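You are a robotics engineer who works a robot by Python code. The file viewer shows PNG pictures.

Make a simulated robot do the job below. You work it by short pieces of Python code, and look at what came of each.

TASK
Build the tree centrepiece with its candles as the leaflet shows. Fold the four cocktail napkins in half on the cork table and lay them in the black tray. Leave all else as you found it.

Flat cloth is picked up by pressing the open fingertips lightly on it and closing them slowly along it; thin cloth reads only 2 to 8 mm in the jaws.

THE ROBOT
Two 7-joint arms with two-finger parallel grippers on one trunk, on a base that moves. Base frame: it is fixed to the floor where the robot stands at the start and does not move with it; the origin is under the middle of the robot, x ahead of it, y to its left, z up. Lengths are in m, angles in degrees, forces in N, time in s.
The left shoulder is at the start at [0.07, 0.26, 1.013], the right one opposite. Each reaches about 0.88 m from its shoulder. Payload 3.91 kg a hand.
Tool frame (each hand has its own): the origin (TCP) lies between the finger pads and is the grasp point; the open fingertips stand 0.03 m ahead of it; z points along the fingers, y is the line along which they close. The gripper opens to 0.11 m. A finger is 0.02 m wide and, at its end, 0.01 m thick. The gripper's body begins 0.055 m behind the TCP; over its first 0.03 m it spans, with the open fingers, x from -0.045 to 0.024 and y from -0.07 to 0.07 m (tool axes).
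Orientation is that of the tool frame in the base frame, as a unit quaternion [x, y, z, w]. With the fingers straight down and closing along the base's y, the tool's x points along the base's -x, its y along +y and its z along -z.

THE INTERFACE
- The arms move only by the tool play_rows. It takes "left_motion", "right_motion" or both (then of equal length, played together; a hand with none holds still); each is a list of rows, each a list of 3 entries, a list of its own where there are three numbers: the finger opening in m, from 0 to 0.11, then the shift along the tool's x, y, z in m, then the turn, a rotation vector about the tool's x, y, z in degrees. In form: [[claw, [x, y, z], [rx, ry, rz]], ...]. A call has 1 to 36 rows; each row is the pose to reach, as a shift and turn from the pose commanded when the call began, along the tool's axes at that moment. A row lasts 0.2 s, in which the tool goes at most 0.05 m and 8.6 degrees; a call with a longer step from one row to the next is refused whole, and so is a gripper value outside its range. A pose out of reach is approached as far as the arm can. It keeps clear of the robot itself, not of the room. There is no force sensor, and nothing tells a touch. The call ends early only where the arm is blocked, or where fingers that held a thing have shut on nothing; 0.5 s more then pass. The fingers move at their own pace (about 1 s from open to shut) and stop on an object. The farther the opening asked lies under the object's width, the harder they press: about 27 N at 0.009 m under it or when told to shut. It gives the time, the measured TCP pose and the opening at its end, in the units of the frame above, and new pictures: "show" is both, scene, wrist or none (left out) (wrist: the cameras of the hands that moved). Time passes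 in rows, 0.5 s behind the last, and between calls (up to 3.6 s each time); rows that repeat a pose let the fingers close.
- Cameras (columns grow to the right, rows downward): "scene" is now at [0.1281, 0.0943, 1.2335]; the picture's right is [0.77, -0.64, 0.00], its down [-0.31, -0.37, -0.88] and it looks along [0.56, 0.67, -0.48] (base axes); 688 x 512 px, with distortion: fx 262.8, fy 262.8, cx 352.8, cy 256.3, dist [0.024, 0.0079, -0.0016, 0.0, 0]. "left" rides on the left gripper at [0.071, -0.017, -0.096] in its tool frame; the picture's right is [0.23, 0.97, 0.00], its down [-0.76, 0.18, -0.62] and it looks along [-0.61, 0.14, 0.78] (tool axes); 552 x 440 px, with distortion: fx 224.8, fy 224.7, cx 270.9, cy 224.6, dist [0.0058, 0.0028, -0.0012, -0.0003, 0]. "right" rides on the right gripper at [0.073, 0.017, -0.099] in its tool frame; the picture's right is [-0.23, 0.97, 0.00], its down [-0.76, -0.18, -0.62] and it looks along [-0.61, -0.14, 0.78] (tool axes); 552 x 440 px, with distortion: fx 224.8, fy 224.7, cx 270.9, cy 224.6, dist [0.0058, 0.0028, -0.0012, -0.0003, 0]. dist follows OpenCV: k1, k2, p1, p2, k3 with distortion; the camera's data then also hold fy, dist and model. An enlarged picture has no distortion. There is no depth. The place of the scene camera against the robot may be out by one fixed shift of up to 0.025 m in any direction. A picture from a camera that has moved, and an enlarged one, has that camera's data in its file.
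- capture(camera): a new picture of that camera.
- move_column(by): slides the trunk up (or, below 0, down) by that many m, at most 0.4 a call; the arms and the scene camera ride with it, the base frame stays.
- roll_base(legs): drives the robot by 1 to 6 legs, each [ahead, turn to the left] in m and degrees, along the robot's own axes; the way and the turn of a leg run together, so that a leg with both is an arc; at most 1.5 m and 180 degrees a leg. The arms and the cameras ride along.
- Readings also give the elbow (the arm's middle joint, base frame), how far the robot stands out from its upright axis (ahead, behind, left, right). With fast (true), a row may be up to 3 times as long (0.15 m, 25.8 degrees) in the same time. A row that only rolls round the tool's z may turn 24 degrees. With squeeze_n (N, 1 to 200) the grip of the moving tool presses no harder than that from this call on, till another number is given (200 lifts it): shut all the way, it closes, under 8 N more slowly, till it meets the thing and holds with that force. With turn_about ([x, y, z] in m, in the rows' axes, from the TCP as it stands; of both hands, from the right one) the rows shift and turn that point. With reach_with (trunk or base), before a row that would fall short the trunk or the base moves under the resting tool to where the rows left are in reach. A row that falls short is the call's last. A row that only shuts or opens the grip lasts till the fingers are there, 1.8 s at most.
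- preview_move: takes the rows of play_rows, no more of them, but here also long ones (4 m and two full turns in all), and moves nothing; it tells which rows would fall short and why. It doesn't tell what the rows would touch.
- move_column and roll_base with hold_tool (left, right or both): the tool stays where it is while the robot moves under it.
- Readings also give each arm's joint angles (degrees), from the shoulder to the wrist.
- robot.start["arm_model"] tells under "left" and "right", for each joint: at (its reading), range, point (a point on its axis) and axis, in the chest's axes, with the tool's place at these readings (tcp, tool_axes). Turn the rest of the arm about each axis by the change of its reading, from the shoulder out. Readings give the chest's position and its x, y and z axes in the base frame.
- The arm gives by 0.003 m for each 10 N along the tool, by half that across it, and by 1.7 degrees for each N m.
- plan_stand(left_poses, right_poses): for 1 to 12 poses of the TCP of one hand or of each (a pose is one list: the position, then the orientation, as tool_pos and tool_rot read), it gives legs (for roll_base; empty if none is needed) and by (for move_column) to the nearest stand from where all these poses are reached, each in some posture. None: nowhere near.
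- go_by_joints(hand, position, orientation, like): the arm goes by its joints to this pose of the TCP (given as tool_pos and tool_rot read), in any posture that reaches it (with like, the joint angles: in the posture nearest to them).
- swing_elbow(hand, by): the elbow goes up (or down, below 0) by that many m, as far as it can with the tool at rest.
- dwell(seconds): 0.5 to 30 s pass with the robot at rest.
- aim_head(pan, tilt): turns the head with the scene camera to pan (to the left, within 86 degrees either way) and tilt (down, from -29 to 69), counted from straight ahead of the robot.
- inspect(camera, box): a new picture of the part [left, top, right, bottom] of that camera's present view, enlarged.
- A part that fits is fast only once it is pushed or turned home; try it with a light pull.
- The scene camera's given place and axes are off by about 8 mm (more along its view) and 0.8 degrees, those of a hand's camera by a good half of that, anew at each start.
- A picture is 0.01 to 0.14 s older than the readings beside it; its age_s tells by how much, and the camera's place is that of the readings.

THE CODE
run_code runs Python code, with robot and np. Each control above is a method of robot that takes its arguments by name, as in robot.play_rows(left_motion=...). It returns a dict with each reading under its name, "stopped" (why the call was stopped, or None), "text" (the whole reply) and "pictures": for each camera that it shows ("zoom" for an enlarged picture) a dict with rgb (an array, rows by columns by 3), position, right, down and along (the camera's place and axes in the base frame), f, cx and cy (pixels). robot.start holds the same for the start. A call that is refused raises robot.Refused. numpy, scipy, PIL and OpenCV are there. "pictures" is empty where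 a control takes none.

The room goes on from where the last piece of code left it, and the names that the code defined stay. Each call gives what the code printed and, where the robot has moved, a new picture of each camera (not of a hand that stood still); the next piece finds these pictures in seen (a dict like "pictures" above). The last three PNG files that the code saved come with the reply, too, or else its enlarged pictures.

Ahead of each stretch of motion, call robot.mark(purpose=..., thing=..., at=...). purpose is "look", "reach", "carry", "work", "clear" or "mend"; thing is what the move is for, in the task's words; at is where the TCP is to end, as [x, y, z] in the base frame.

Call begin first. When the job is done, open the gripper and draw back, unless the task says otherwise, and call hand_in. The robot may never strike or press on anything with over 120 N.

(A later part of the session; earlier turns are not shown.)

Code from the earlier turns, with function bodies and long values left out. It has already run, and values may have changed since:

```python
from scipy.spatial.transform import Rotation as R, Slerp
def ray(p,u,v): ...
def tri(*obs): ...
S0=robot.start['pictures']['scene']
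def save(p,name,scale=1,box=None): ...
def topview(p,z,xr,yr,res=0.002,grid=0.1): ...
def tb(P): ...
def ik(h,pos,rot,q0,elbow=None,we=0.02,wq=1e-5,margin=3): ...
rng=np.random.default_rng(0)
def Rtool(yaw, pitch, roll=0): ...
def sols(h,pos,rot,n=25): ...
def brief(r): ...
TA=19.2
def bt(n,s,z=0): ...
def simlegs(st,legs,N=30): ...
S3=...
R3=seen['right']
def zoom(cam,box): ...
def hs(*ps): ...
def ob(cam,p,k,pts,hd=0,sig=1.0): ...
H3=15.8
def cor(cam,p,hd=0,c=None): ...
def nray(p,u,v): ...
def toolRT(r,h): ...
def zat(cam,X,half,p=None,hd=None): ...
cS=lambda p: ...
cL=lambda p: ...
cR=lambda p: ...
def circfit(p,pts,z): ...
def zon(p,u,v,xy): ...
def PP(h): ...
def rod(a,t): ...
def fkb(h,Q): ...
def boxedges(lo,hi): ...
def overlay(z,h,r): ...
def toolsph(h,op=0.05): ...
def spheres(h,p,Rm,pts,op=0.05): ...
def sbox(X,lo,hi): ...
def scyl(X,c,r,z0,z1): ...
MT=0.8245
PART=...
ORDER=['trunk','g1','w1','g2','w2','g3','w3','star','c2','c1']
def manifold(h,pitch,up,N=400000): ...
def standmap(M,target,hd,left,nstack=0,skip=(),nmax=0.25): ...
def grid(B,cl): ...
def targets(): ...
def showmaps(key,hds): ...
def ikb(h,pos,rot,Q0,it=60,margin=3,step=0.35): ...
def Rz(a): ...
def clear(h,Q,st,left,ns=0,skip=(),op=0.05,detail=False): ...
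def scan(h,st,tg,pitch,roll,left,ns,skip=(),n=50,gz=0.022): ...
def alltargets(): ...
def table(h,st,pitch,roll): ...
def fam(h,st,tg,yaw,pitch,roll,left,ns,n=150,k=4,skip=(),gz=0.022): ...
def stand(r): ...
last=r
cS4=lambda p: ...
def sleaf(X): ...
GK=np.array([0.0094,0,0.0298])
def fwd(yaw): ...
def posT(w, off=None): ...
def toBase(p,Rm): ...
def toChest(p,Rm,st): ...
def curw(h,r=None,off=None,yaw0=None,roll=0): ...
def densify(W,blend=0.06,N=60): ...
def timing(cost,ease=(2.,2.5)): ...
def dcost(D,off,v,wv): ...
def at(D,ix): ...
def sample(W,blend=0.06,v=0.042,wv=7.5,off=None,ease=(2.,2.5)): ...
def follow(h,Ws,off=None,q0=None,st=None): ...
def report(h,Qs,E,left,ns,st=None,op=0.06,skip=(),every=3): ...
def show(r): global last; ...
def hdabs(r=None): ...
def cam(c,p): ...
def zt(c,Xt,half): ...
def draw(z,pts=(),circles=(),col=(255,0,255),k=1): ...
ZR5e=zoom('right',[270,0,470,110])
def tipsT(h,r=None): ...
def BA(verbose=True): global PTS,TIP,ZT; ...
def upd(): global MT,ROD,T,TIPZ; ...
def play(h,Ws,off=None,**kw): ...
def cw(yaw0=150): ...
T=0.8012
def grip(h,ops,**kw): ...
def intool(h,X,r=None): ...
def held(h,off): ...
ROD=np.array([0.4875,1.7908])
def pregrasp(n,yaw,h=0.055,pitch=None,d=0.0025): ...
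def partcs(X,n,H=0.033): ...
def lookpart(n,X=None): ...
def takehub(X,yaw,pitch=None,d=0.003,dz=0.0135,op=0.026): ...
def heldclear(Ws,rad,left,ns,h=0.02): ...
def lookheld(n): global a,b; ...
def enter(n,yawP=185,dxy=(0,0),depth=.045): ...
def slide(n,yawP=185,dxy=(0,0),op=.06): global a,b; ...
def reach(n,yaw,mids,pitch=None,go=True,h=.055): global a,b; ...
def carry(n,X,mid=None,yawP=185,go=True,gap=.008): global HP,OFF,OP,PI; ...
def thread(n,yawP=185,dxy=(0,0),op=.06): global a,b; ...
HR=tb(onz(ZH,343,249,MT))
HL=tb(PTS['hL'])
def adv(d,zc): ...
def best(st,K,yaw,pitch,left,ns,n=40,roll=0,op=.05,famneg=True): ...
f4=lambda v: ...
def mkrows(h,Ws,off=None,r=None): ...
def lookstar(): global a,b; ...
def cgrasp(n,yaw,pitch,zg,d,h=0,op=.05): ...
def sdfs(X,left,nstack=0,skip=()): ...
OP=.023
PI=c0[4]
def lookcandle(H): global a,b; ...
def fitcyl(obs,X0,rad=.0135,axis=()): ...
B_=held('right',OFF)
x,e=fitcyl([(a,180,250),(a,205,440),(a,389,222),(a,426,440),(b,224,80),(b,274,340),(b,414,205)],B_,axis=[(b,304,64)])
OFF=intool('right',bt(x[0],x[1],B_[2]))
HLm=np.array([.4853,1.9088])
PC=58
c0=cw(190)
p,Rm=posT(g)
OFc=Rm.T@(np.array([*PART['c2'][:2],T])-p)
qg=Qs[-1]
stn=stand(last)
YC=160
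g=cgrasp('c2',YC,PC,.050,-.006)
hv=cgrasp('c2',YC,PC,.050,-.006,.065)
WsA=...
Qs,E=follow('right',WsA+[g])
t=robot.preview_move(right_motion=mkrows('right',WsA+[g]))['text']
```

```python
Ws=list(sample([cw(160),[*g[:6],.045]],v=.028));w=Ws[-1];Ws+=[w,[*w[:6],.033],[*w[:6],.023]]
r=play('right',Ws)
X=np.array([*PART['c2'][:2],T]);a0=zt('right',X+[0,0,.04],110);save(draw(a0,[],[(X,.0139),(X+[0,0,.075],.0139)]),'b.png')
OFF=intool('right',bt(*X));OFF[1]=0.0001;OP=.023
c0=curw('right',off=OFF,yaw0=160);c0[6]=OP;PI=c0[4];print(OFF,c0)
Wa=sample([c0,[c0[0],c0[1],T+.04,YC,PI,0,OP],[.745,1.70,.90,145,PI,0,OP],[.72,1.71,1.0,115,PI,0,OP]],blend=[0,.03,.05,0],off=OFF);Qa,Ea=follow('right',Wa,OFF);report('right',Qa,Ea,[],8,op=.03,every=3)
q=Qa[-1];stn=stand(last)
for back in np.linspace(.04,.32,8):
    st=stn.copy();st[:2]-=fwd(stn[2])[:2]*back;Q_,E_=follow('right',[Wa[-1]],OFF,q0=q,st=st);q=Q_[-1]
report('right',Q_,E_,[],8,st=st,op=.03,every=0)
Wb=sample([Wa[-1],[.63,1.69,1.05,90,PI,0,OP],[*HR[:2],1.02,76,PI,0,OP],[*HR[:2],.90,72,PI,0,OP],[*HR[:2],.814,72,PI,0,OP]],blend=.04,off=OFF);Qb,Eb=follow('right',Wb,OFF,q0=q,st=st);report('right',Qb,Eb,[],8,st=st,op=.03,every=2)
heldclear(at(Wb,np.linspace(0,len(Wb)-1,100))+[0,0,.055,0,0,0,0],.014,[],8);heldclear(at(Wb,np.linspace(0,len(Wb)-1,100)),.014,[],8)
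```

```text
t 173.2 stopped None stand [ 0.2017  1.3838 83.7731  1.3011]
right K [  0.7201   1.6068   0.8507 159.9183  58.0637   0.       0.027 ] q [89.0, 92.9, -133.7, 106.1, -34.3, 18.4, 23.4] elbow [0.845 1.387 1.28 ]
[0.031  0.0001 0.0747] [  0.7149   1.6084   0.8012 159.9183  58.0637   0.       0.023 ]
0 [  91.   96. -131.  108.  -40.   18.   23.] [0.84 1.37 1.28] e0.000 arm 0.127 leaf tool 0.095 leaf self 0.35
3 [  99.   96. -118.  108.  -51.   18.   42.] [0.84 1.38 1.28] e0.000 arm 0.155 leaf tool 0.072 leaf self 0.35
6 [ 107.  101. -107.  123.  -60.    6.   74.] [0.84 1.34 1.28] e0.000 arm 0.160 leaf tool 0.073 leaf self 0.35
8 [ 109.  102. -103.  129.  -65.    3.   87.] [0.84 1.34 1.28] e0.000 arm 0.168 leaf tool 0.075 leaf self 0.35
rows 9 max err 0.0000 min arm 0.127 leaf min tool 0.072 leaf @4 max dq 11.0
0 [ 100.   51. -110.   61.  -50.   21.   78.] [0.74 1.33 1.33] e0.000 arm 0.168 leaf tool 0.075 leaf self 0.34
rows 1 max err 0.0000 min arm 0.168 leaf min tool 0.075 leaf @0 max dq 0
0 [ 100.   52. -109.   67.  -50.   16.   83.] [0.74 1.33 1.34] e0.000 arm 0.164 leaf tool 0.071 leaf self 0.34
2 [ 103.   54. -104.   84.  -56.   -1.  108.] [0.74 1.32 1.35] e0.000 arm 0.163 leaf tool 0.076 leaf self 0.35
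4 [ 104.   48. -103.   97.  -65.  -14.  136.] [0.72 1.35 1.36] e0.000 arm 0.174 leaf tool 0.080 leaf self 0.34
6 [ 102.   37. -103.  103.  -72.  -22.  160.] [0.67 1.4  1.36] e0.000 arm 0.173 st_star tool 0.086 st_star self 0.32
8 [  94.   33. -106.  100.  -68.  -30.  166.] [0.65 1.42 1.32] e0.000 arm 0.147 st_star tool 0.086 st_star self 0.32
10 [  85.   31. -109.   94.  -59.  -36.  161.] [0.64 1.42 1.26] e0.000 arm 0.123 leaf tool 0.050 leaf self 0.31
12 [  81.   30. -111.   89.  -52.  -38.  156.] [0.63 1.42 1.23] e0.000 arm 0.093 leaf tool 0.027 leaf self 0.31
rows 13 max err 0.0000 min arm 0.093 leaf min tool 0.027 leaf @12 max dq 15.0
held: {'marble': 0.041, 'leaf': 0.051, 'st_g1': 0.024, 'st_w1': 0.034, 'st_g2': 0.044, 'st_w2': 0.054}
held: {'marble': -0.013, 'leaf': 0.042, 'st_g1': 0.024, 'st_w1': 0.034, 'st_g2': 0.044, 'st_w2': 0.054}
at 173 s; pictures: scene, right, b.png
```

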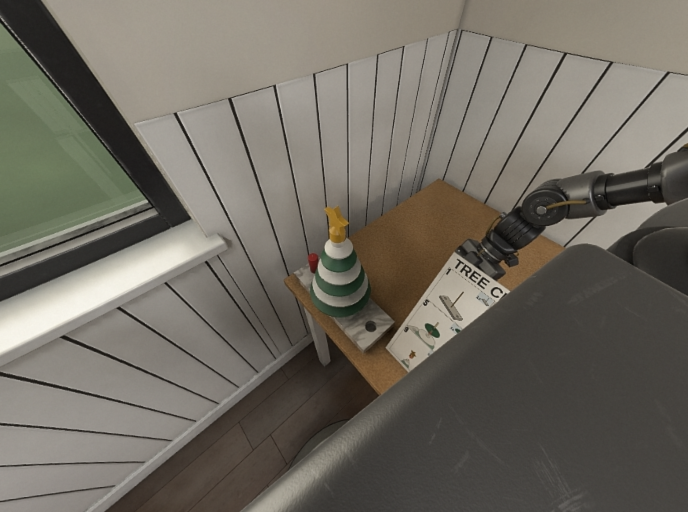

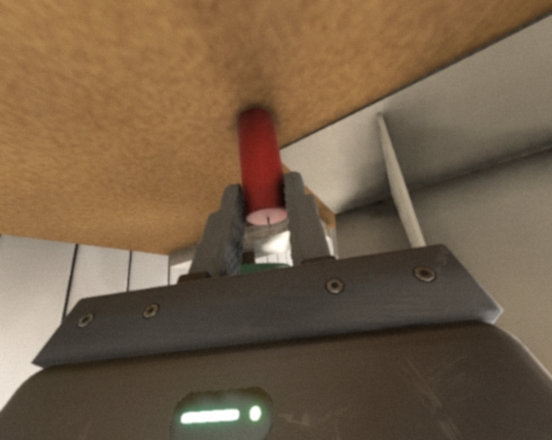

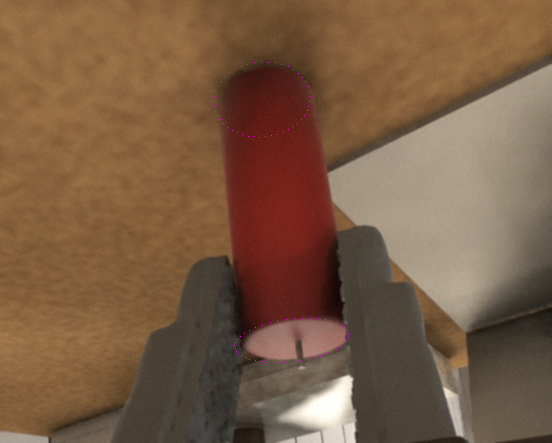

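```python
YP=74
robot.mark(purpose='carry',thing='second candle',at=toBase(*posT([*HR[:2],.814,YP,PI,0],OFF))[0].tolist())
r=play('right',Wa,OFF);assert not r['stopped'] and r['right_opening']>.025
r=robot.roll_base(legs=[[-0.32,0]],hold_tool='right');show(r);assert not r['stopped']
c1_=curw('right',off=OFF,yaw0=100);c1_[6]=OP
Wb=sample([c1_,[.63,1.69,1.05,95,PI,0,OP],[*HR[:2],1.02,83,PI,0,OP],[*HR[:2],.90,YP,PI,0,OP],[*HR[:2],MT+.008,YP,PI,0,OP]],blend=.04,off=OFF);Qb,Eb=follow('right',Wb,OFF);report('right',Qb,Eb,[],8,op=.03,every=2)
a_,t_,_=clear('right',Qb,stand(last),[],8,op=.03)
t=robot.preview_move(right_motion=mkrows('right',Wb,OFF))['text'];print(t)
if 'every row' in t and a_.min()>.05 and t_.min()>.02:
    r=play('right',Wb,OFF);lookcandle(HR)
```

```text
t 175.5 stopped None stand [ 0.2019  1.3838 83.7731  1.3011]
right K [  0.7234   1.7048   1.0501 115.0845  57.4834   0.       0.027 ] q [102.5, 101.8, -98.2, 128.8, -62.4, 2.7, 86.7] elbow [0.837 1.339 1.287]
t 182.4 stopped None stand [ 0.167   1.0655 83.7731  1.3021]
right K [  0.7228   1.704    1.0502 115.0721  57.5847   0.       0.027 ] q [97.2, 51.9, -105.0, 61.0, -52.3, 18.9, 75.3] elbow [0.739 1.331 1.326]
0 [  98.   53. -103.   67.  -53.   14.   81.] [0.74 1.32 1.33] e0.000 arm 0.164 leaf tool 0.071 leaf self 0.35
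2 [101.  54. -99.  86. -60.  -4. 109.] [0.74 1.32 1.34] e0.000 arm 0.168 leaf tool 0.080 leaf self 0.35
4 [100.  47. -98.  98. -66. -16. 133.] [0.72 1.35 1.35] e0.000 arm 0.174 leaf tool 0.085 leaf self 0.34
6 [ 98.  37. -99. 103. -71. -24. 155.] [0.67 1.4  1.34] e0.000 arm 0.168 st_star tool 0.089 st_star self 0.32
8 [  89.   34. -102.   99.  -67.  -33.  159.] [0.65 1.42 1.29] e0.000 arm 0.145 st_star tool 0.077 leaf self 0.32
10 [  82.   32. -105.   93.  -58.  -38.  155.] [0.64 1.42 1.25] e0.000 arm 0.106 leaf tool 0.044 leaf self 0.31
11 [  80.   32. -106.   92.  -55.  -38.  153.] [0.64 1.42 1.24] e0.000 arm 0.097 leaf tool 0.036 leaf self 0.31
rows 12 max err 0.0000 min arm 0.097 leaf min tool 0.036 leaf @11 max dq 15.0
every row is in reach
t 185.2 stopped None stand [ 0.1666  1.0658 83.7731  1.3024]
right K [ 0.4874  1.668   0.8854 74.1837 58.3081  0.      0.0267] q [80.5, 31.9, -106.0, 91.5, -55.2, -37.8, 153.2] elbow [0.643 1.417 1.238]
bottom [0.4887 1.6731 0.8358]
at 185 s; pictures: scene, right, left, a.png
```

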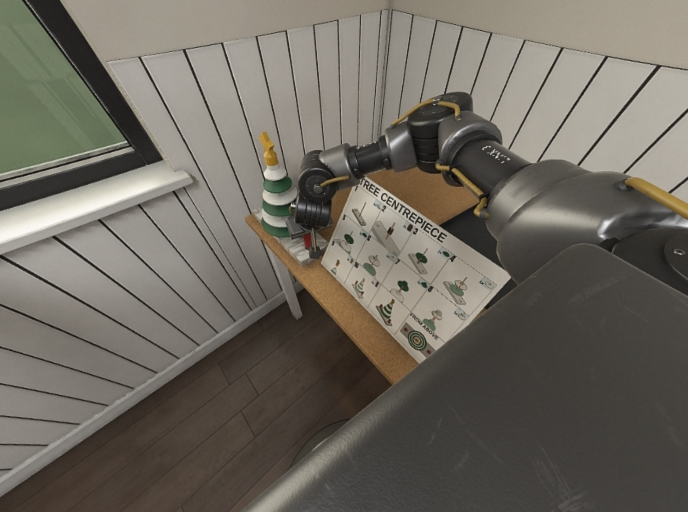

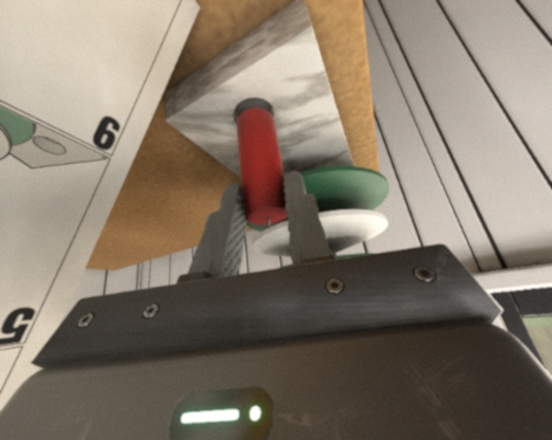

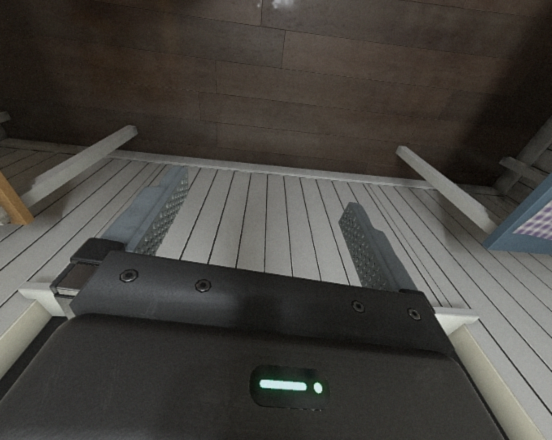

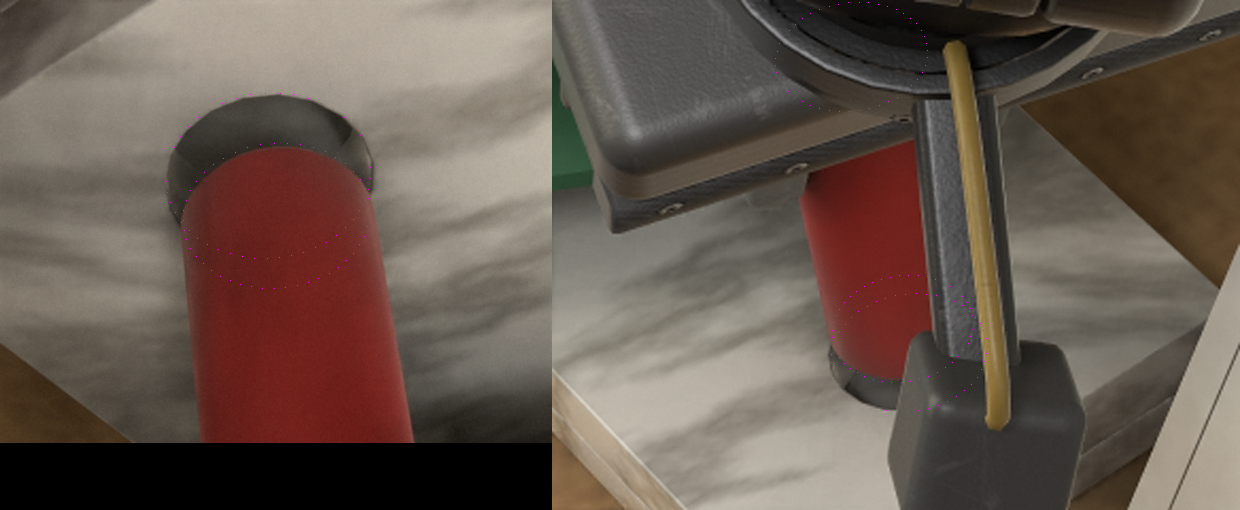

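```python
xy=HR[:2]-fwd(YP)[:2]*.0003
r=play('right',[[*xy,z,YP,PI,0,OP] for z in (.832,.828,.823,.818,.815,.814)],OFF);lookcandle(HR)
B_=held('right',OFF)
if B_[2]<.816:
    r=grip('right',[.04]);a=zt('right',[*HR[:2],.85],90);save(draw(a,[],[([*HR[:2],.888],.0139),([*HR[:2],MT],.015)]),'b.png')
```

```text
t 186.8 stopped None stand [ 0.1669  1.0658 83.7731  1.3023]
right K [ 0.4878  1.6676  0.8639 73.6818 57.9035  0.      0.0267] q [78.0, 31.2, -106.5, 89.5, -52.3, -39.4, 151.4] elbow [0.638 1.416 1.223]
bottom [0.4895 1.6729 0.8143]
t 187.4 stopped None stand [ 0.1668  1.0657 83.7731  1.3023]
right K [ 0.4876  1.6678  0.8638 73.6818 57.9035  0.      0.0398] q [78.0, 31.1, -106.5, 89.4, -52.3, -39.3, 151.3] elbow [0.638 1.417 1.223]
at 187 s; pictures: scene, right, a.png, b.png
```

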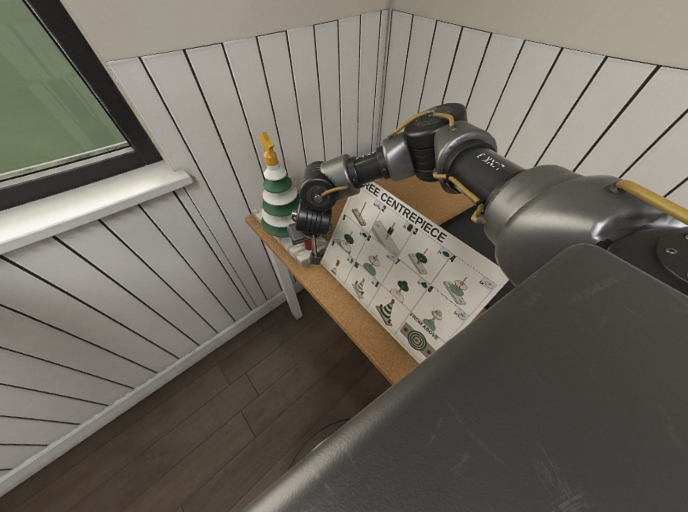

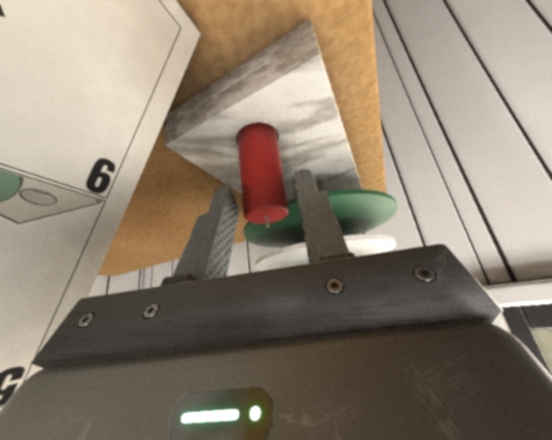

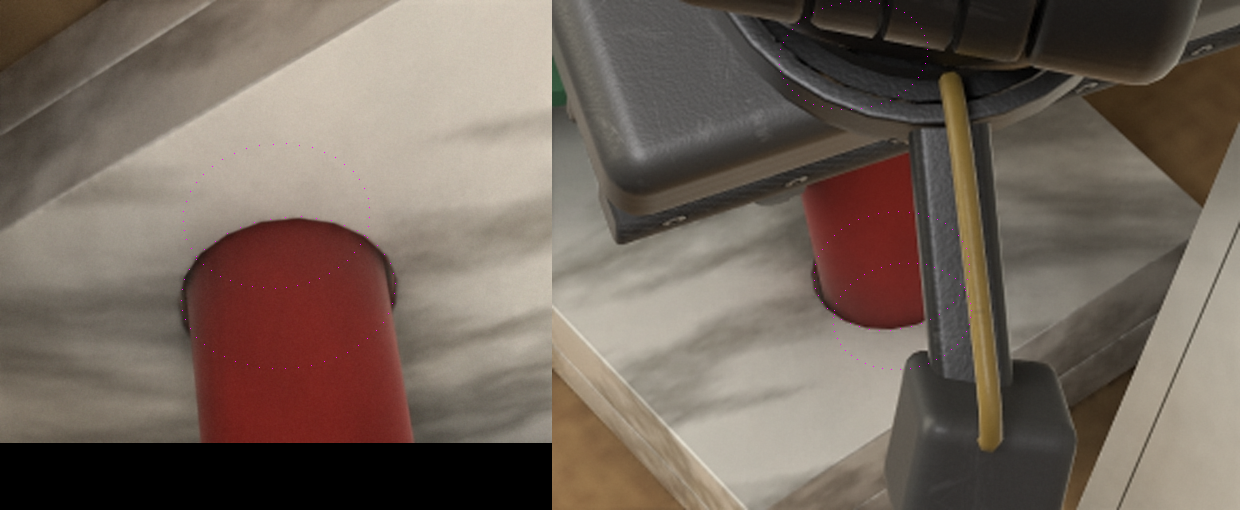

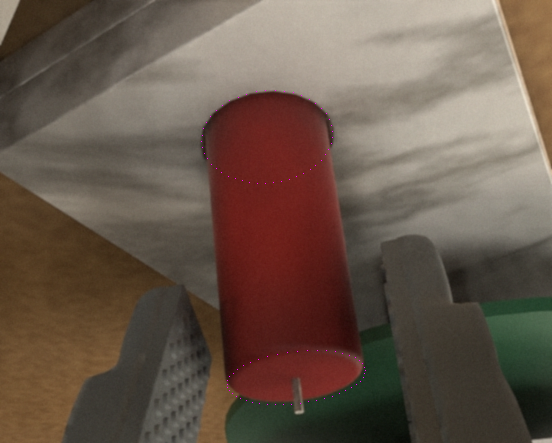

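```python
stM=np.array([0.2016,1.3835,83.7787,1.3])
cz=cor('right',ZR5e)
for u,v in [(340,65),(380,220),(430,470),(385,95),(505,175),(560,370),(600,160),(689,170)]:
    o,d=ray(cz,u/1.25,v/1.25);o=Rz(-stM[2])@(tb(o)-[stM[0],stM[1],0]);d=Rz(-stM[2]-TA)@d
    print((u,v),'at y=0',(o+d*(0-o[1])/d[1]).round(3),'y=-.1',(o+d*(-.1-o[1])/d[1]).round(3))
NAP={c:np.array([tb(PTS[k+s]) for s in('FL','FR','BR','BL')]) for c,k in dict(red='r',green='g',white='w',blue='b').items()}
for c in NAP:print(c,NAP[c][:,:2].round(3).tolist())
cS3=cor('scene',S3,H3)
def toT(p):
    q=dict(p)
    for k in('position','right','down','along'):q[k]=Rz(-TA)@np.array(p[k])
    return q
save(topview(toT(cS3),T+.027,(.6,1.2),(.95,1.6),0.001,grid=.05),'a.png')
save(topview(toT(cor('right',R3)),T+.027,(.6,1.2),(.95,1.6),0.001,grid=.05),'b.png')
save(topview(toT(cor('scene',S0,0)),T+.027,(.6,1.2),(.95,1.6),0.001,grid=.05),'c.png')
```

```text
(340, 65) at y=0 [0.01  0.    0.596] y=-.1 [ 0.082 -0.1    0.706]
(380, 220) at y=0 [0.008 0.    0.732] y=-.1 [ 0.081 -0.1    0.816]
(430, 470) at y=0 [0.016 0.    0.936] y=-.1 [ 0.087 -0.1    0.982]
(385, 95) at y=0 [-0.02   0.     0.627] y=-.1 [ 0.058 -0.1    0.73 ]
(505, 175) at y=0 [-0.098  0.     0.707] y=-.1 [-0.006 -0.1    0.796]
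(560, 370) at y=0 [-0.101  0.     0.873] y=-.1 [-0.008 -0.1    0.93 ]
(600, 160) at y=0 [-0.177  0.     0.704] y=-.1 [-0.07  -0.1    0.793]
(689, 170) at y=0 [-0.246  0.     0.722] y=-.1 [-0.126 -0.1    0.808]
red [[0.443, 1.034], [0.45, 0.786], [0.702, 0.789], [0.693, 1.039]]
green [[0.455, 0.754], [0.445, 0.505], [0.696, 0.493], [0.706, 0.742]]
white [[0.458, 0.461], [0.453, 0.212], [0.703, 0.204], [0.709, 0.453]]
blue [[0.748, 0.558], [0.758, 0.309], [1.005, 0.316], [1.0, 0.564]]
at 187 s; pictures: a.png, b.png, c.png
```

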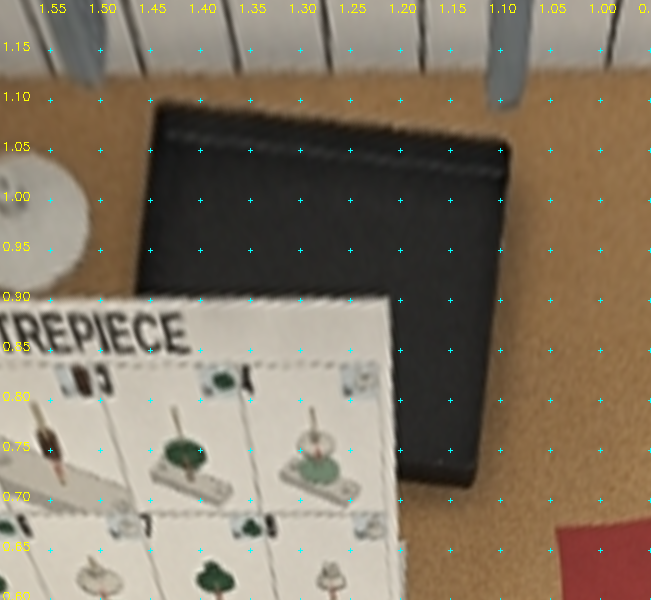

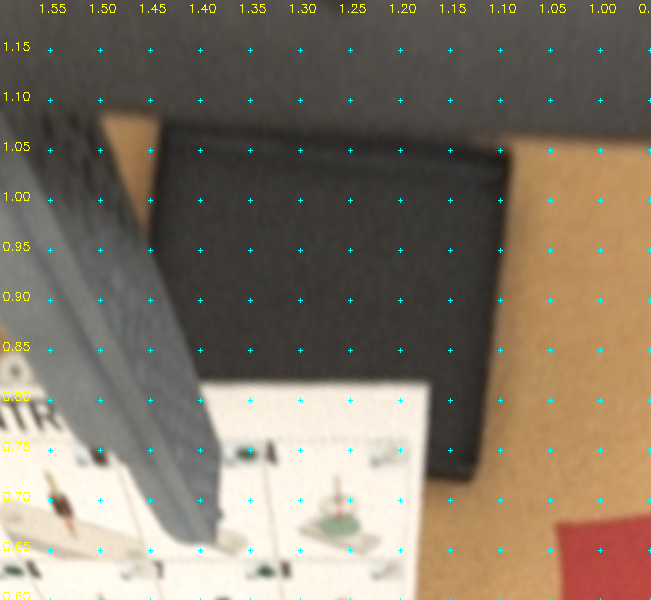

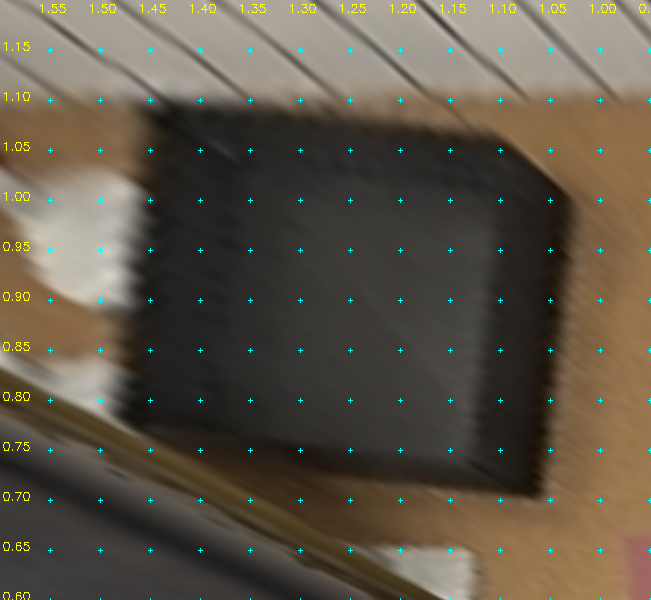

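```python
TC=np.array([.917,1.286]);TY=-6.5;FT=np.array([0,0,.0298])
def tray(u,v,z):return np.array([*TC,z])+fwd(TY)*u+fwd(TY+90)*v
def Rhand(h,psi,al=0,be=0):
    return Rz(psi)@R.from_euler('y',-al,degrees=True).as_matrix()@Rtool(-90 if h=='left' else 90,90-be,0)
def handpose(h,c,psi,al,be,half):
    sg=1 if h=='left' else -1;Rm=Rhand(h,psi,al,be);return np.array(c)+fwd(psi+90)*sg*half-Rm@FT,Rm
def sdfs(X,left=(),nstack=0,skip=()):
    U=(X-np.array([*TC,0],dtype=X.dtype))@Rz(TY)
    D={'wall':np.minimum(2.03-X[...,1],1.19-X[...,0]),'table':sbox(X,[.40,.15,.76],[1.16,1.962,T]),'tree':np.minimum(scyl(X,ROD,.08,T,1.15),sbox(X,[.43,1.64,T],[.544,1.942,.9])),'leaf':sleaf(X),
       'tray':np.maximum(sbox(U,[-.165,-.18,T],[.165,.18,.828]),-sbox(U,[-.155,-.17,T+.005],[.155,.17,2]))}
    for k in skip:D.pop(k,None)
    return D
def best2(h,st,c,psi,al,be,half=.1,n=24):
    p,Rm=toChest(*handpose(h,c,psi,al,be,half),st);Q0=np.array([85,50,-100,80,-40,20,40.])+rng.normal(size=(n,7))*[30,20,30,25,35,30,60]
    Q,e=ikb(h,p,Rm,Q0,it=35,margin=5,step=.5);a_,t,ds=clear(h,Q,st,[],0,op=.02)
    ok=(e<1e-3)&(ds>.02)&(Q[:,3]>20)&(Q[:,2]<-20);sc=np.where(ok,np.minimum(a_,3*t),-1);return sc.max(),Q[sc.argmax()]
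keys=[('backstart',.16,.96,40),('backend',.01,.815,30),('backend',.01,.815,10),('frontstart',.03,.96,25),('frontend',-.12,.815,0)]
print([k[0] for k in keys])
for P in ((.26,1.05),(.26,1.15),(.3,1.15),(.26,1.25)):
  for hd in (-10,5,20):
    for zc in (1.15,1.25):
        st=np.array([*P,hd,zc]);print(P,hd,zc,' | '.join(f4(best2('left',st,tray(u,-.02,z),TY,al,0)[0])+f4(best2('right',st,tray(u,-.02,z),TY,al,0)[0]) for _,u,z,al in keys))
```

```text
['backstart', 'backend', 'backend', 'frontstart', 'frontend']
(0.26, 1.05) -10 1.15  120   . |   76   . |   90   . |  154   . |   77   .
(0.26, 1.05) -10 1.25  175   . |   96   . |  131   . |  190   . |   77   .
(0.26, 1.05) 5 1.15  104   . |   58  90 |   72   . |  168   . |   77  77
(0.26, 1.05) 5 1.25  133   . |   78  90 |   92   . |  187 119 |   77   .
(0.26, 1.05) 20 1.15    . 214 |   38  90 |    . 117 |  133 170 |   58  77
(0.26, 1.05) 20 1.25    . 214 |   46  90 |    . 117 |  159 170 |   69  77
(0.26, 1.15) -10 1.15  126   . |   92   . |   98   . |  157   . |   77   .
(0.26, 1.15) -10 1.25  182   . |   97  90 |  131   . |  190   . |   77   .
(0.26, 1.15) 5 1.15  108 178 |   80  90 |   79 117 |  173 170 |   77  77
(0.26, 1.15) 5 1.25  139 197 |   87  90 |   91 117 |  190 170 |   77  77
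(0.26, 1.15) 20 1.15    . 214 |   43  90 |    . 117 |  138 170 |   60  77
(0.26, 1.15) 20 1.25    . 214 |   48  90 |    . 117 |  161 170 |   70  77
(0.3, 1.15) -10 1.15  107   . |   88  90 |   94   . |  138   . |   77   .
(0.3, 1.15) -10 1.25  182   . |   97  90 |  131   . |  190   . |   77   .
(0.3, 1.15) 5 1.15  107 214 |   95  90 |   98 117 |  176 170 |   77  77
(0.3, 1.15) 5 1.25  175 214 |   97  90 |  131 117 |  190 170 |   77  77
(0.3, 1.15) 20 1.15    . 214 |   63  90 |   50 117 |  161 170 |   77  77
(0.3, 1.15) 20 1.25    . 214 |   74  90 |    . 117 |  181 170 |   77  77
(0.26, 1.25) -10 1.15  124  65 |   97  90 |  100  91 |  133 170 |   77  77
(0.26, 1.25) -10 1.25  178   . |   97  90 |  131   . |  180 170 |   77  77
(0.26, 1.25) 5 1.15   88 195 |   81  90 |   69 117 |  140 170 |   77  77
(0.26, 1.25) 5 1.25  114 214 |   89  90 |   76 117 |  180 170 |   77  77
(0.26, 1.25) 20 1.15    . 192 |   26  90 |    . 117 |    . 170 |   50  77
(0.26, 1.25) 20 1.25    . 214 |   17  90 |    . 117 |    . 170 |    .  77
at 187 s; pictures: none, as the robot has not moved
```

```python
def napframe(c,psi0):
    Q=NAP[c][:,:2];ctr=Q.mean(0);d=(Q[3]-Q[0]+Q[2]-Q[1]);a=np.degrees(np.arctan2(d[1],d[0]));a+=90*np.round((psi0-a)/90);return ctr,a
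def napscan(c,psi0,st):
    ctr,psi=napframe(c,psi0);out=[]
    for du,z,al in((0,T,0),(0,T+.14,0),(-.15,T+.012,15)):
        cc=np.array([*ctr,z])+fwd(psi)*du;out.append(f4(best2('left',st,cc,psi,al,0)[0])+f4(best2('right',st,cc,psi,al,0)[0]))
    print(c,psi0,np.round(st,2),' | '.join(out))
for zc in (1.25,1.3):
    for hd in (-10,-25):napscan('red',0,np.array([.167,1.066,hd,zc]))
    for hd in (-45,-60,-75):napscan('green',-90,np.array([.28,1.15,hd,zc]))
    for hd in (-45,-60,-75):napscan('white',-90,np.array([.26,.78,hd,zc]))
    for hd,ps in ((-20,0),(-35,0),(-35,-90)):napscan('blue',ps,np.array([.26,.66,hd,zc]))
```

```text
red 0 [  0.17   1.07 -10.     1.25]  116 116 |  164 306 |    .   .
red 0 [  0.17   1.07 -25.     1.25]  116 116 |  164 306 |    . 134
green -90 [  0.28   1.15 -45.     1.25]    . 116 |    . 306 |  134 134
green -90 [  0.28   1.15 -60.     1.25]  116 116 |  136 306 |  134 134
green -90 [  0.28   1.15 -75.     1.25]  116 116 |  136 306 |  134   .
white -90 [  0.26   0.78 -45.     1.25]    . 116 |  291 306 |  134   .
white -90 [  0.26   0.78 -60.     1.25]  116 116 |  306 306 |  134   .
white -90 [  0.26   0.78 -75.     1.25]  116 116 |  306 306 |  134   .
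blue 0 [  0.26   0.66 -20.     1.25]  116   . |  261   . |  134 134
blue 0 [  0.26   0.66 -35.     1.25]  116   . |  261   . |  134 134
blue -90 [  0.26   0.66 -35.     1.25]    .   . |    .   . |  134   .
red 0 [  0.17   1.07 -10.     1.3 ]  112 116 |  164 306 |    . 134
red 0 [  0.17   1.07 -25.     1.3 ]  116 116 |  164 306 |    . 134
green -90 [  0.28   1.15 -45.     1.3 ]    . 116 |    . 306 |  134 134
green -90 [  0.28   1.15 -60.     1.3 ]    . 116 |  181 306 |  134 134
green -90 [  0.28   1.15 -75.     1.3 ]  116 116 |  182 306 |  134 134
white -90 [  0.26   0.78 -45.     1.3 ]    . 116 |  306 306 |  134 134
white -90 [  0.26   0.78 -60.     1.3 ]  116 116 |  306 306 |  134   .
white -90 [  0.26   0.78 -75.     1.3 ]  116   . |  306 306 |  134 134
blue 0 [  0.26   0.66 -20.     1.3 ]  116   . |  261   . |  134 134
blue 0 [  0.26   0.66 -35.     1.3 ]  116   . |  261   . |  134 134
blue -90 [  0.26   0.66 -35.     1.3 ]    .   . |    .   . |  134   .
at 187 s; pictures: none, as the robot has not moved
```

```python
HANDS=['left','right']
def sdfsT(X,left=(),nstack=0,skip=()):
    U=(X-np.array([*TC,0]))@Rz(TY)
    D={'wall':np.minimum(2.03-X[...,1],1.19-X[...,0]),'table':sbox(X,[.40,.15,.76],[1.16,1.962,T]),'marble':sbox(X,[.43,1.64,T],[.544,1.942,MT]),'leaf':sleaf(X),
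       'tray':np.maximum(sbox(U,[-.165,-.18,T],[.165,.18,.828]),-sbox(U,[-.155,-.17,T+.005],[.155,.17,2])),'candle':np.minimum(scyl(X,HR,.014,T,.897),scyl(X,HL,.014,T,.897))}
    D['tree']=np.min([scyl(X,ROD,PART[n][2],MT+i*.034,MT+i*.034+(.012 if i<7 else .081)) for i,n in enumerate(ORDER[:8])],0)
    for k in skip:D.pop(k,None)
    return D
sdfs=sdfsT
stn=stand(last);stR=np.array([stn[0],stn[1],-12,stn[3]])
ctr,psi=napframe('red',0);print(ctr,psi)
def bodypose(h,st):
    p,Rm=toChest(*handpose(h,[*ctr,1.14],psi,0,0,.105),stR);return Rz(st[2])@p+[st[0],st[1],st[3]],Rz(st[2])@Rm
pR,RR=bodypose('right',stn);yawR=psi-stR[2]+stn[2]+90;KR=pR+RR@GK;print(KR,yawR)
c0=cw(74);c0[6]=.04
WsR=sample([c0,[*(c0[:3]-fwd(74)*.025+[0,0,.06]),74,58,0,.04],[.46,1.60,1.10,85,65,0,.05],[*KR,yawR,90,0,.05]],blend=[0,.03,.08,0]);Qs,E=follow('right',WsR);report('right',Qs,E,[],0,op=.04,every=2)
print(robot.preview_move(right_motion=mkrows('right',WsR))['text'])
pL,RL=bodypose('left',stn);p,Rm=toChest(pL,RL,stn)
for q0 in ([100,40,-90,120,-60,20,40],[115,40,-115,120,-70,30,40]):
    qL,e=ikb('left',p,Rm,np.array([q0],float),margin=8);print(qL.round(0),e)
QQ=np.linspace(last['left_joint angles'],qL[0],9);print(fkb('left',QQ)[0].round(2),fkb('left',QQ)[2][:,3].round(2))
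```

```text
[0.5719 0.9121] 1.006844111428894
[0.3924 1.4978 1.14  ] 186.77998894380755
0 [  79.   32. -106.   93.  -55.  -40.  154.] [0.64 1.41 1.23] e0.000 arm 0.092 leaf tool 0.029 candle self 0.31
2 [  87.   34. -102.  104.  -69.  -36.  165.] [0.66 1.41 1.28] e0.000 arm 0.139 leaf tool 0.077 leaf self 0.32
4 [ 96.  36. -98. 112. -78. -24. 168.] [0.66 1.41 1.33] e0.000 arm 0.194 leaf tool 0.122 leaf self 0.32
6 [104.  38. -94. 115. -81. -10. 158.] [0.67 1.39 1.37] e0.000 arm 0.224 leaf tool 0.157 tree self 0.32
8 [105.  39. -92. 115. -80.  -3. 143.] [0.68 1.38 1.38] e0.000 arm 0.224 leaf tool 0.155 tree self 0.32
10 [106.  39. -92. 114. -79.   4. 129.] [0.68 1.38 1.39] e0.000 arm 0.225 leaf tool 0.155 tree self 0.32
12 [107.  37. -92. 113. -80.  10. 116.] [0.67 1.39 1.39] e0.000 arm 0.229 leaf tool 0.163 tree self 0.32
14 [108.  35. -93. 113. -82.  15. 104.] [0.65 1.4  1.4 ] e0.000 arm 0.233 leaf tool 0.181 tree self 0.31
16 [111.  31. -96. 114. -82.  19.  93.] [0.64 1.4  1.42] e0.000 arm 0.241 leaf tool 0.202 tree self 0.29
18 [114.  28. -98. 116. -82.  21.  84.] [0.62 1.41 1.44] e0.000 arm 0.248 leaf tool 0.217 tree self 0.27
20 [116.  26. -98. 118. -82.  22.  79.] [0.61 1.41 1.45] e0.000 arm 0.252 leaf tool 0.230 tree self 0.26
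rows 21 max err 0.0000 min arm 0.092 leaf min tool 0.029 candle @0 max dq 7.0
every row is in reach
[[117.   7. -95. 116. -76.  23. 124.]] [0.]
[[ 121.    7. -101.  117.  -70.   24.  125.]] [0.]
[[ 0.41  0.5  -0.08]
 [ 0.37  0.53 -0.12]
 [ 0.37  0.5  -0.17]
 [ 0.4   0.42 -0.21]
 [ 0.44  0.3  -0.21]
 [ 0.45  0.19 -0.18]
 [ 0.43  0.1  -0.15]
 [ 0.41  0.04 -0.14]
 [ 0.4   0.04 -0.13]] [[ 0.16  0.54  0.24]
 [ 0.1   0.6   0.16]
 [ 0.08  0.63  0.06]
 [ 0.12  0.63 -0.03]
 [ 0.21  0.6  -0.08]
 [ 0.31  0.55 -0.07]
 [ 0.39  0.47 -0.01]
 [ 0.42  0.37  0.09]
 [ 0.4   0.27  0.19]]
at 187 s; pictures: scene
```

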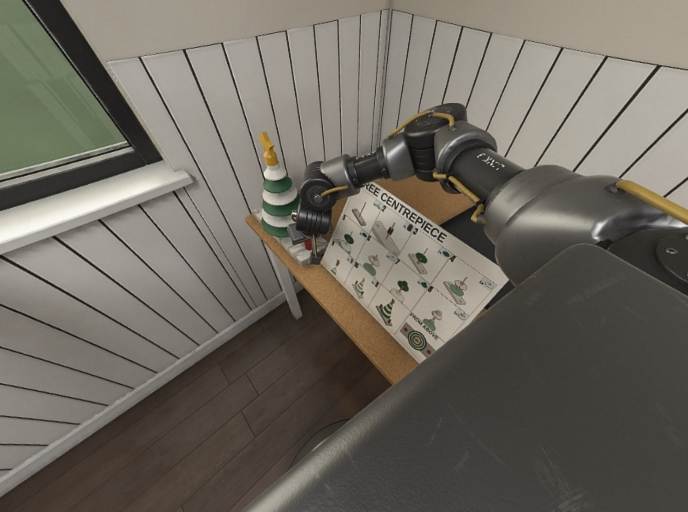

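```python
def frombody(x,y,z,st):return Rz(st[2])@np.array([x,y,0])+[st[0],st[1],z]
RRr=Rhand('right',stn[2]+8);pRr=frombody(.49,-.18,1.13,stn)-RRr@FT;KR=pRr+RRr@GK
WsR=sample([c0,[*(c0[:3]-fwd(74)*.025+[0,0,.06]),74,58,0,.04],[.46,1.60,1.08,100,65,0,.05],[*KR,stn[2]+98,90,0,.05]],blend=[0,.03,.08,0]);Qs,E=follow('right',WsR);report('right',Qs,E,[],0,op=.04,every=0)
t=robot.preview_move(right_motion=mkrows('right',WsR))['text'];print(t)
RL=Rhand('left',stn[2]+5);pL=frombody(.48,.16,1.13,stn)-RL@FT;p,Rm=toChest(pL,RL,stn)
qL,e=ikb('left',p,Rm,np.array([[108,30,-92,113,-78,20,90.]]),margin=5);print(qL.round(0),e)
if 'every row' in t:
    robot.mark(purpose='clear',thing='second candle',at=toBase(pRr,RRr)[0].tolist())
    r=play('right',WsR);assert not r['stopped']
    TREE1=zoom('scene',[225,120,345,285]);save(TREE1,'a.png',1.5)
    robot.mark(purpose='reach',thing='red cocktail napkin',at=toBase(*handpose('left',[*ctr,T],psi,0,0,.1))[0].tolist())
    p,Rm=toBase(pL,RL);r=robot.go_by_joints(hand='left',position=p.tolist(),orientation=R.from_matrix(Rm).as_quat().tolist(),like=qL[0].tolist());show(r)
```

```text
18 [ 114.   26. -102.  110.  -82.   20.   75.] [0.61 1.41 1.44] e0.000 arm 0.251 leaf tool 0.188 tree self 0.29
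rows 19 max err 0.0000 min arm 0.092 leaf min tool 0.029 candle @0 max dq 7.0
every row is in reach
[[ 116.   24. -103.  111.  -79.   21.   92.]] [0.]
t 191.6 stopped None stand [ 0.167   1.066  83.7731  1.3026]
left K [-0.2905  1.514   1.1967 83.7844 90.      0.      0.11  ] q [-14.9, 130.6, 12.3, 111.3, -67.7, 33.5, 128.0] elbow [-0.355  1.287  1.538]
right K [  0.4097   1.5321   1.1308 182.0042  89.8663   0.       0.0498] q [122.9, 24.2, -115.3, 111.3, -69.0, 24.0, 76.7] elbow [0.595 1.398 1.485]
t 196.5 stopped None stand [ 0.1671  1.0657 83.7731  1.3019]
left K [ 0.0502  1.5612  1.1296 -1.2546 89.869   0.      0.11  ] q [120.5, 22.5, -110.5, 112.1, -71.8, 22.8, 93.1] elbow [-0.167  1.491  1.476]
right K [  0.4098   1.5322   1.1304 181.7791  89.8456   0.       0.0498] q [122.9, 24.2, -115.3, 111.2, -69.0, 24.0, 76.8] elbow [0.595 1.398 1.484]
at 197 s; pictures: scene, right, left, a.png
```

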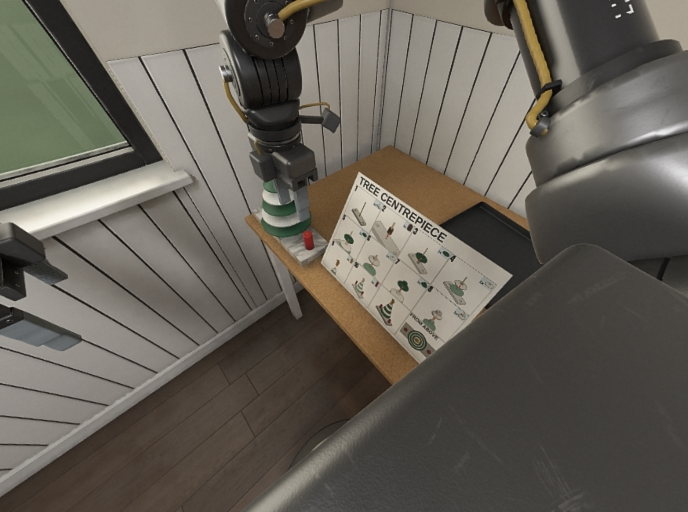

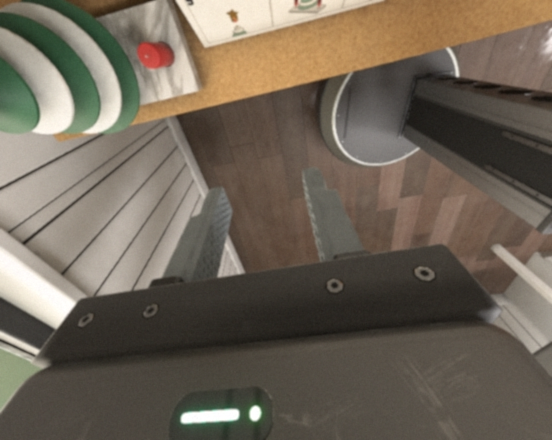

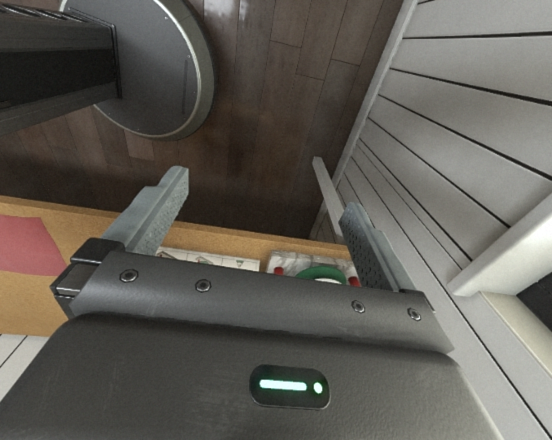

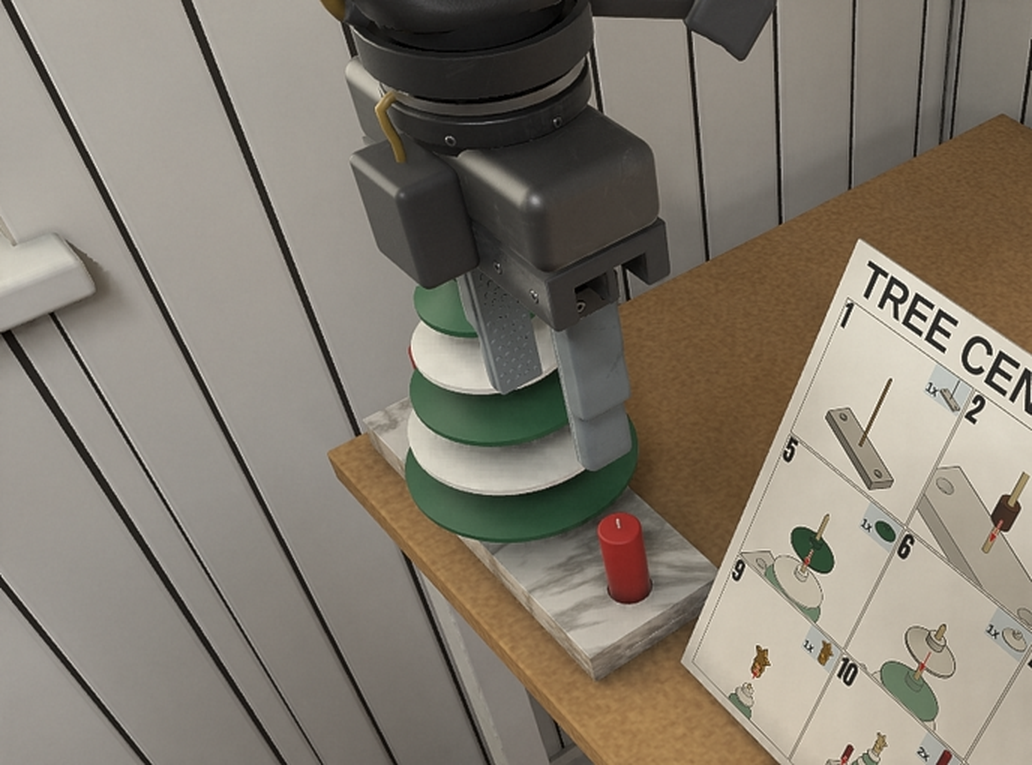

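```python
stn=stand(last)
def body(X):X=tb(X);return Rz(-stn[2])@(X-[stn[0],stn[1],0])
cl=cam('left',seen['left']);cr=cam('right',seen['right'])
for nm,(ul,vl),(ur,vr) in (('front right foot',(119,97),(417,76)),('front left foot',(111,24),(404,134))):
    X,e=tri((cl,ul,vl),(cr,ur,vr));print(nm,body(X),e)
ML=zoom('left',[0,0,200,160]);MR=zoom('right',[352,40,552,240]);save(hs(ML,MR),'a.png')
robot.mark(purpose='reach',thing='red cocktail napkin',at=toBase(*handpose('left',[*ctr,T],psi,0,0,.1))[0].tolist())
r=robot.roll_base(legs=[[0,-12-stn[2]]]);show(r)
r=robot.aim_head(pan=-3,tilt=52);last=r
save(r['pictures']['scene'],'b.png',2)
```

```text
front right foot [-0.0641 -0.1075  0.2502] [0.0007615873021951379, 0.0007615873021952929]
front left foot [-0.0845  0.1123  0.2262] [0.004270621286539177, 0.00427062128653912]
t 201.0 stopped None stand [  0.1673   1.0661 -12.2733   1.3019]
left K [  0.6716   1.13     1.1297 -97.4322  89.8388   0.       0.11  ] q [120.4, 22.6, -110.4, 112.2, -71.8, 22.8, 93.2] elbow [0.625 1.354 1.475]
right K [ 0.6057  0.7759  1.1304 85.7539 89.8182  0.      0.0498] q [122.8, 24.2, -115.2, 111.2, -69.0, 24.0, 76.8] elbow [0.452 0.605 1.484]
at 202 s; pictures: scene, right, left, a.png, b.png
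```

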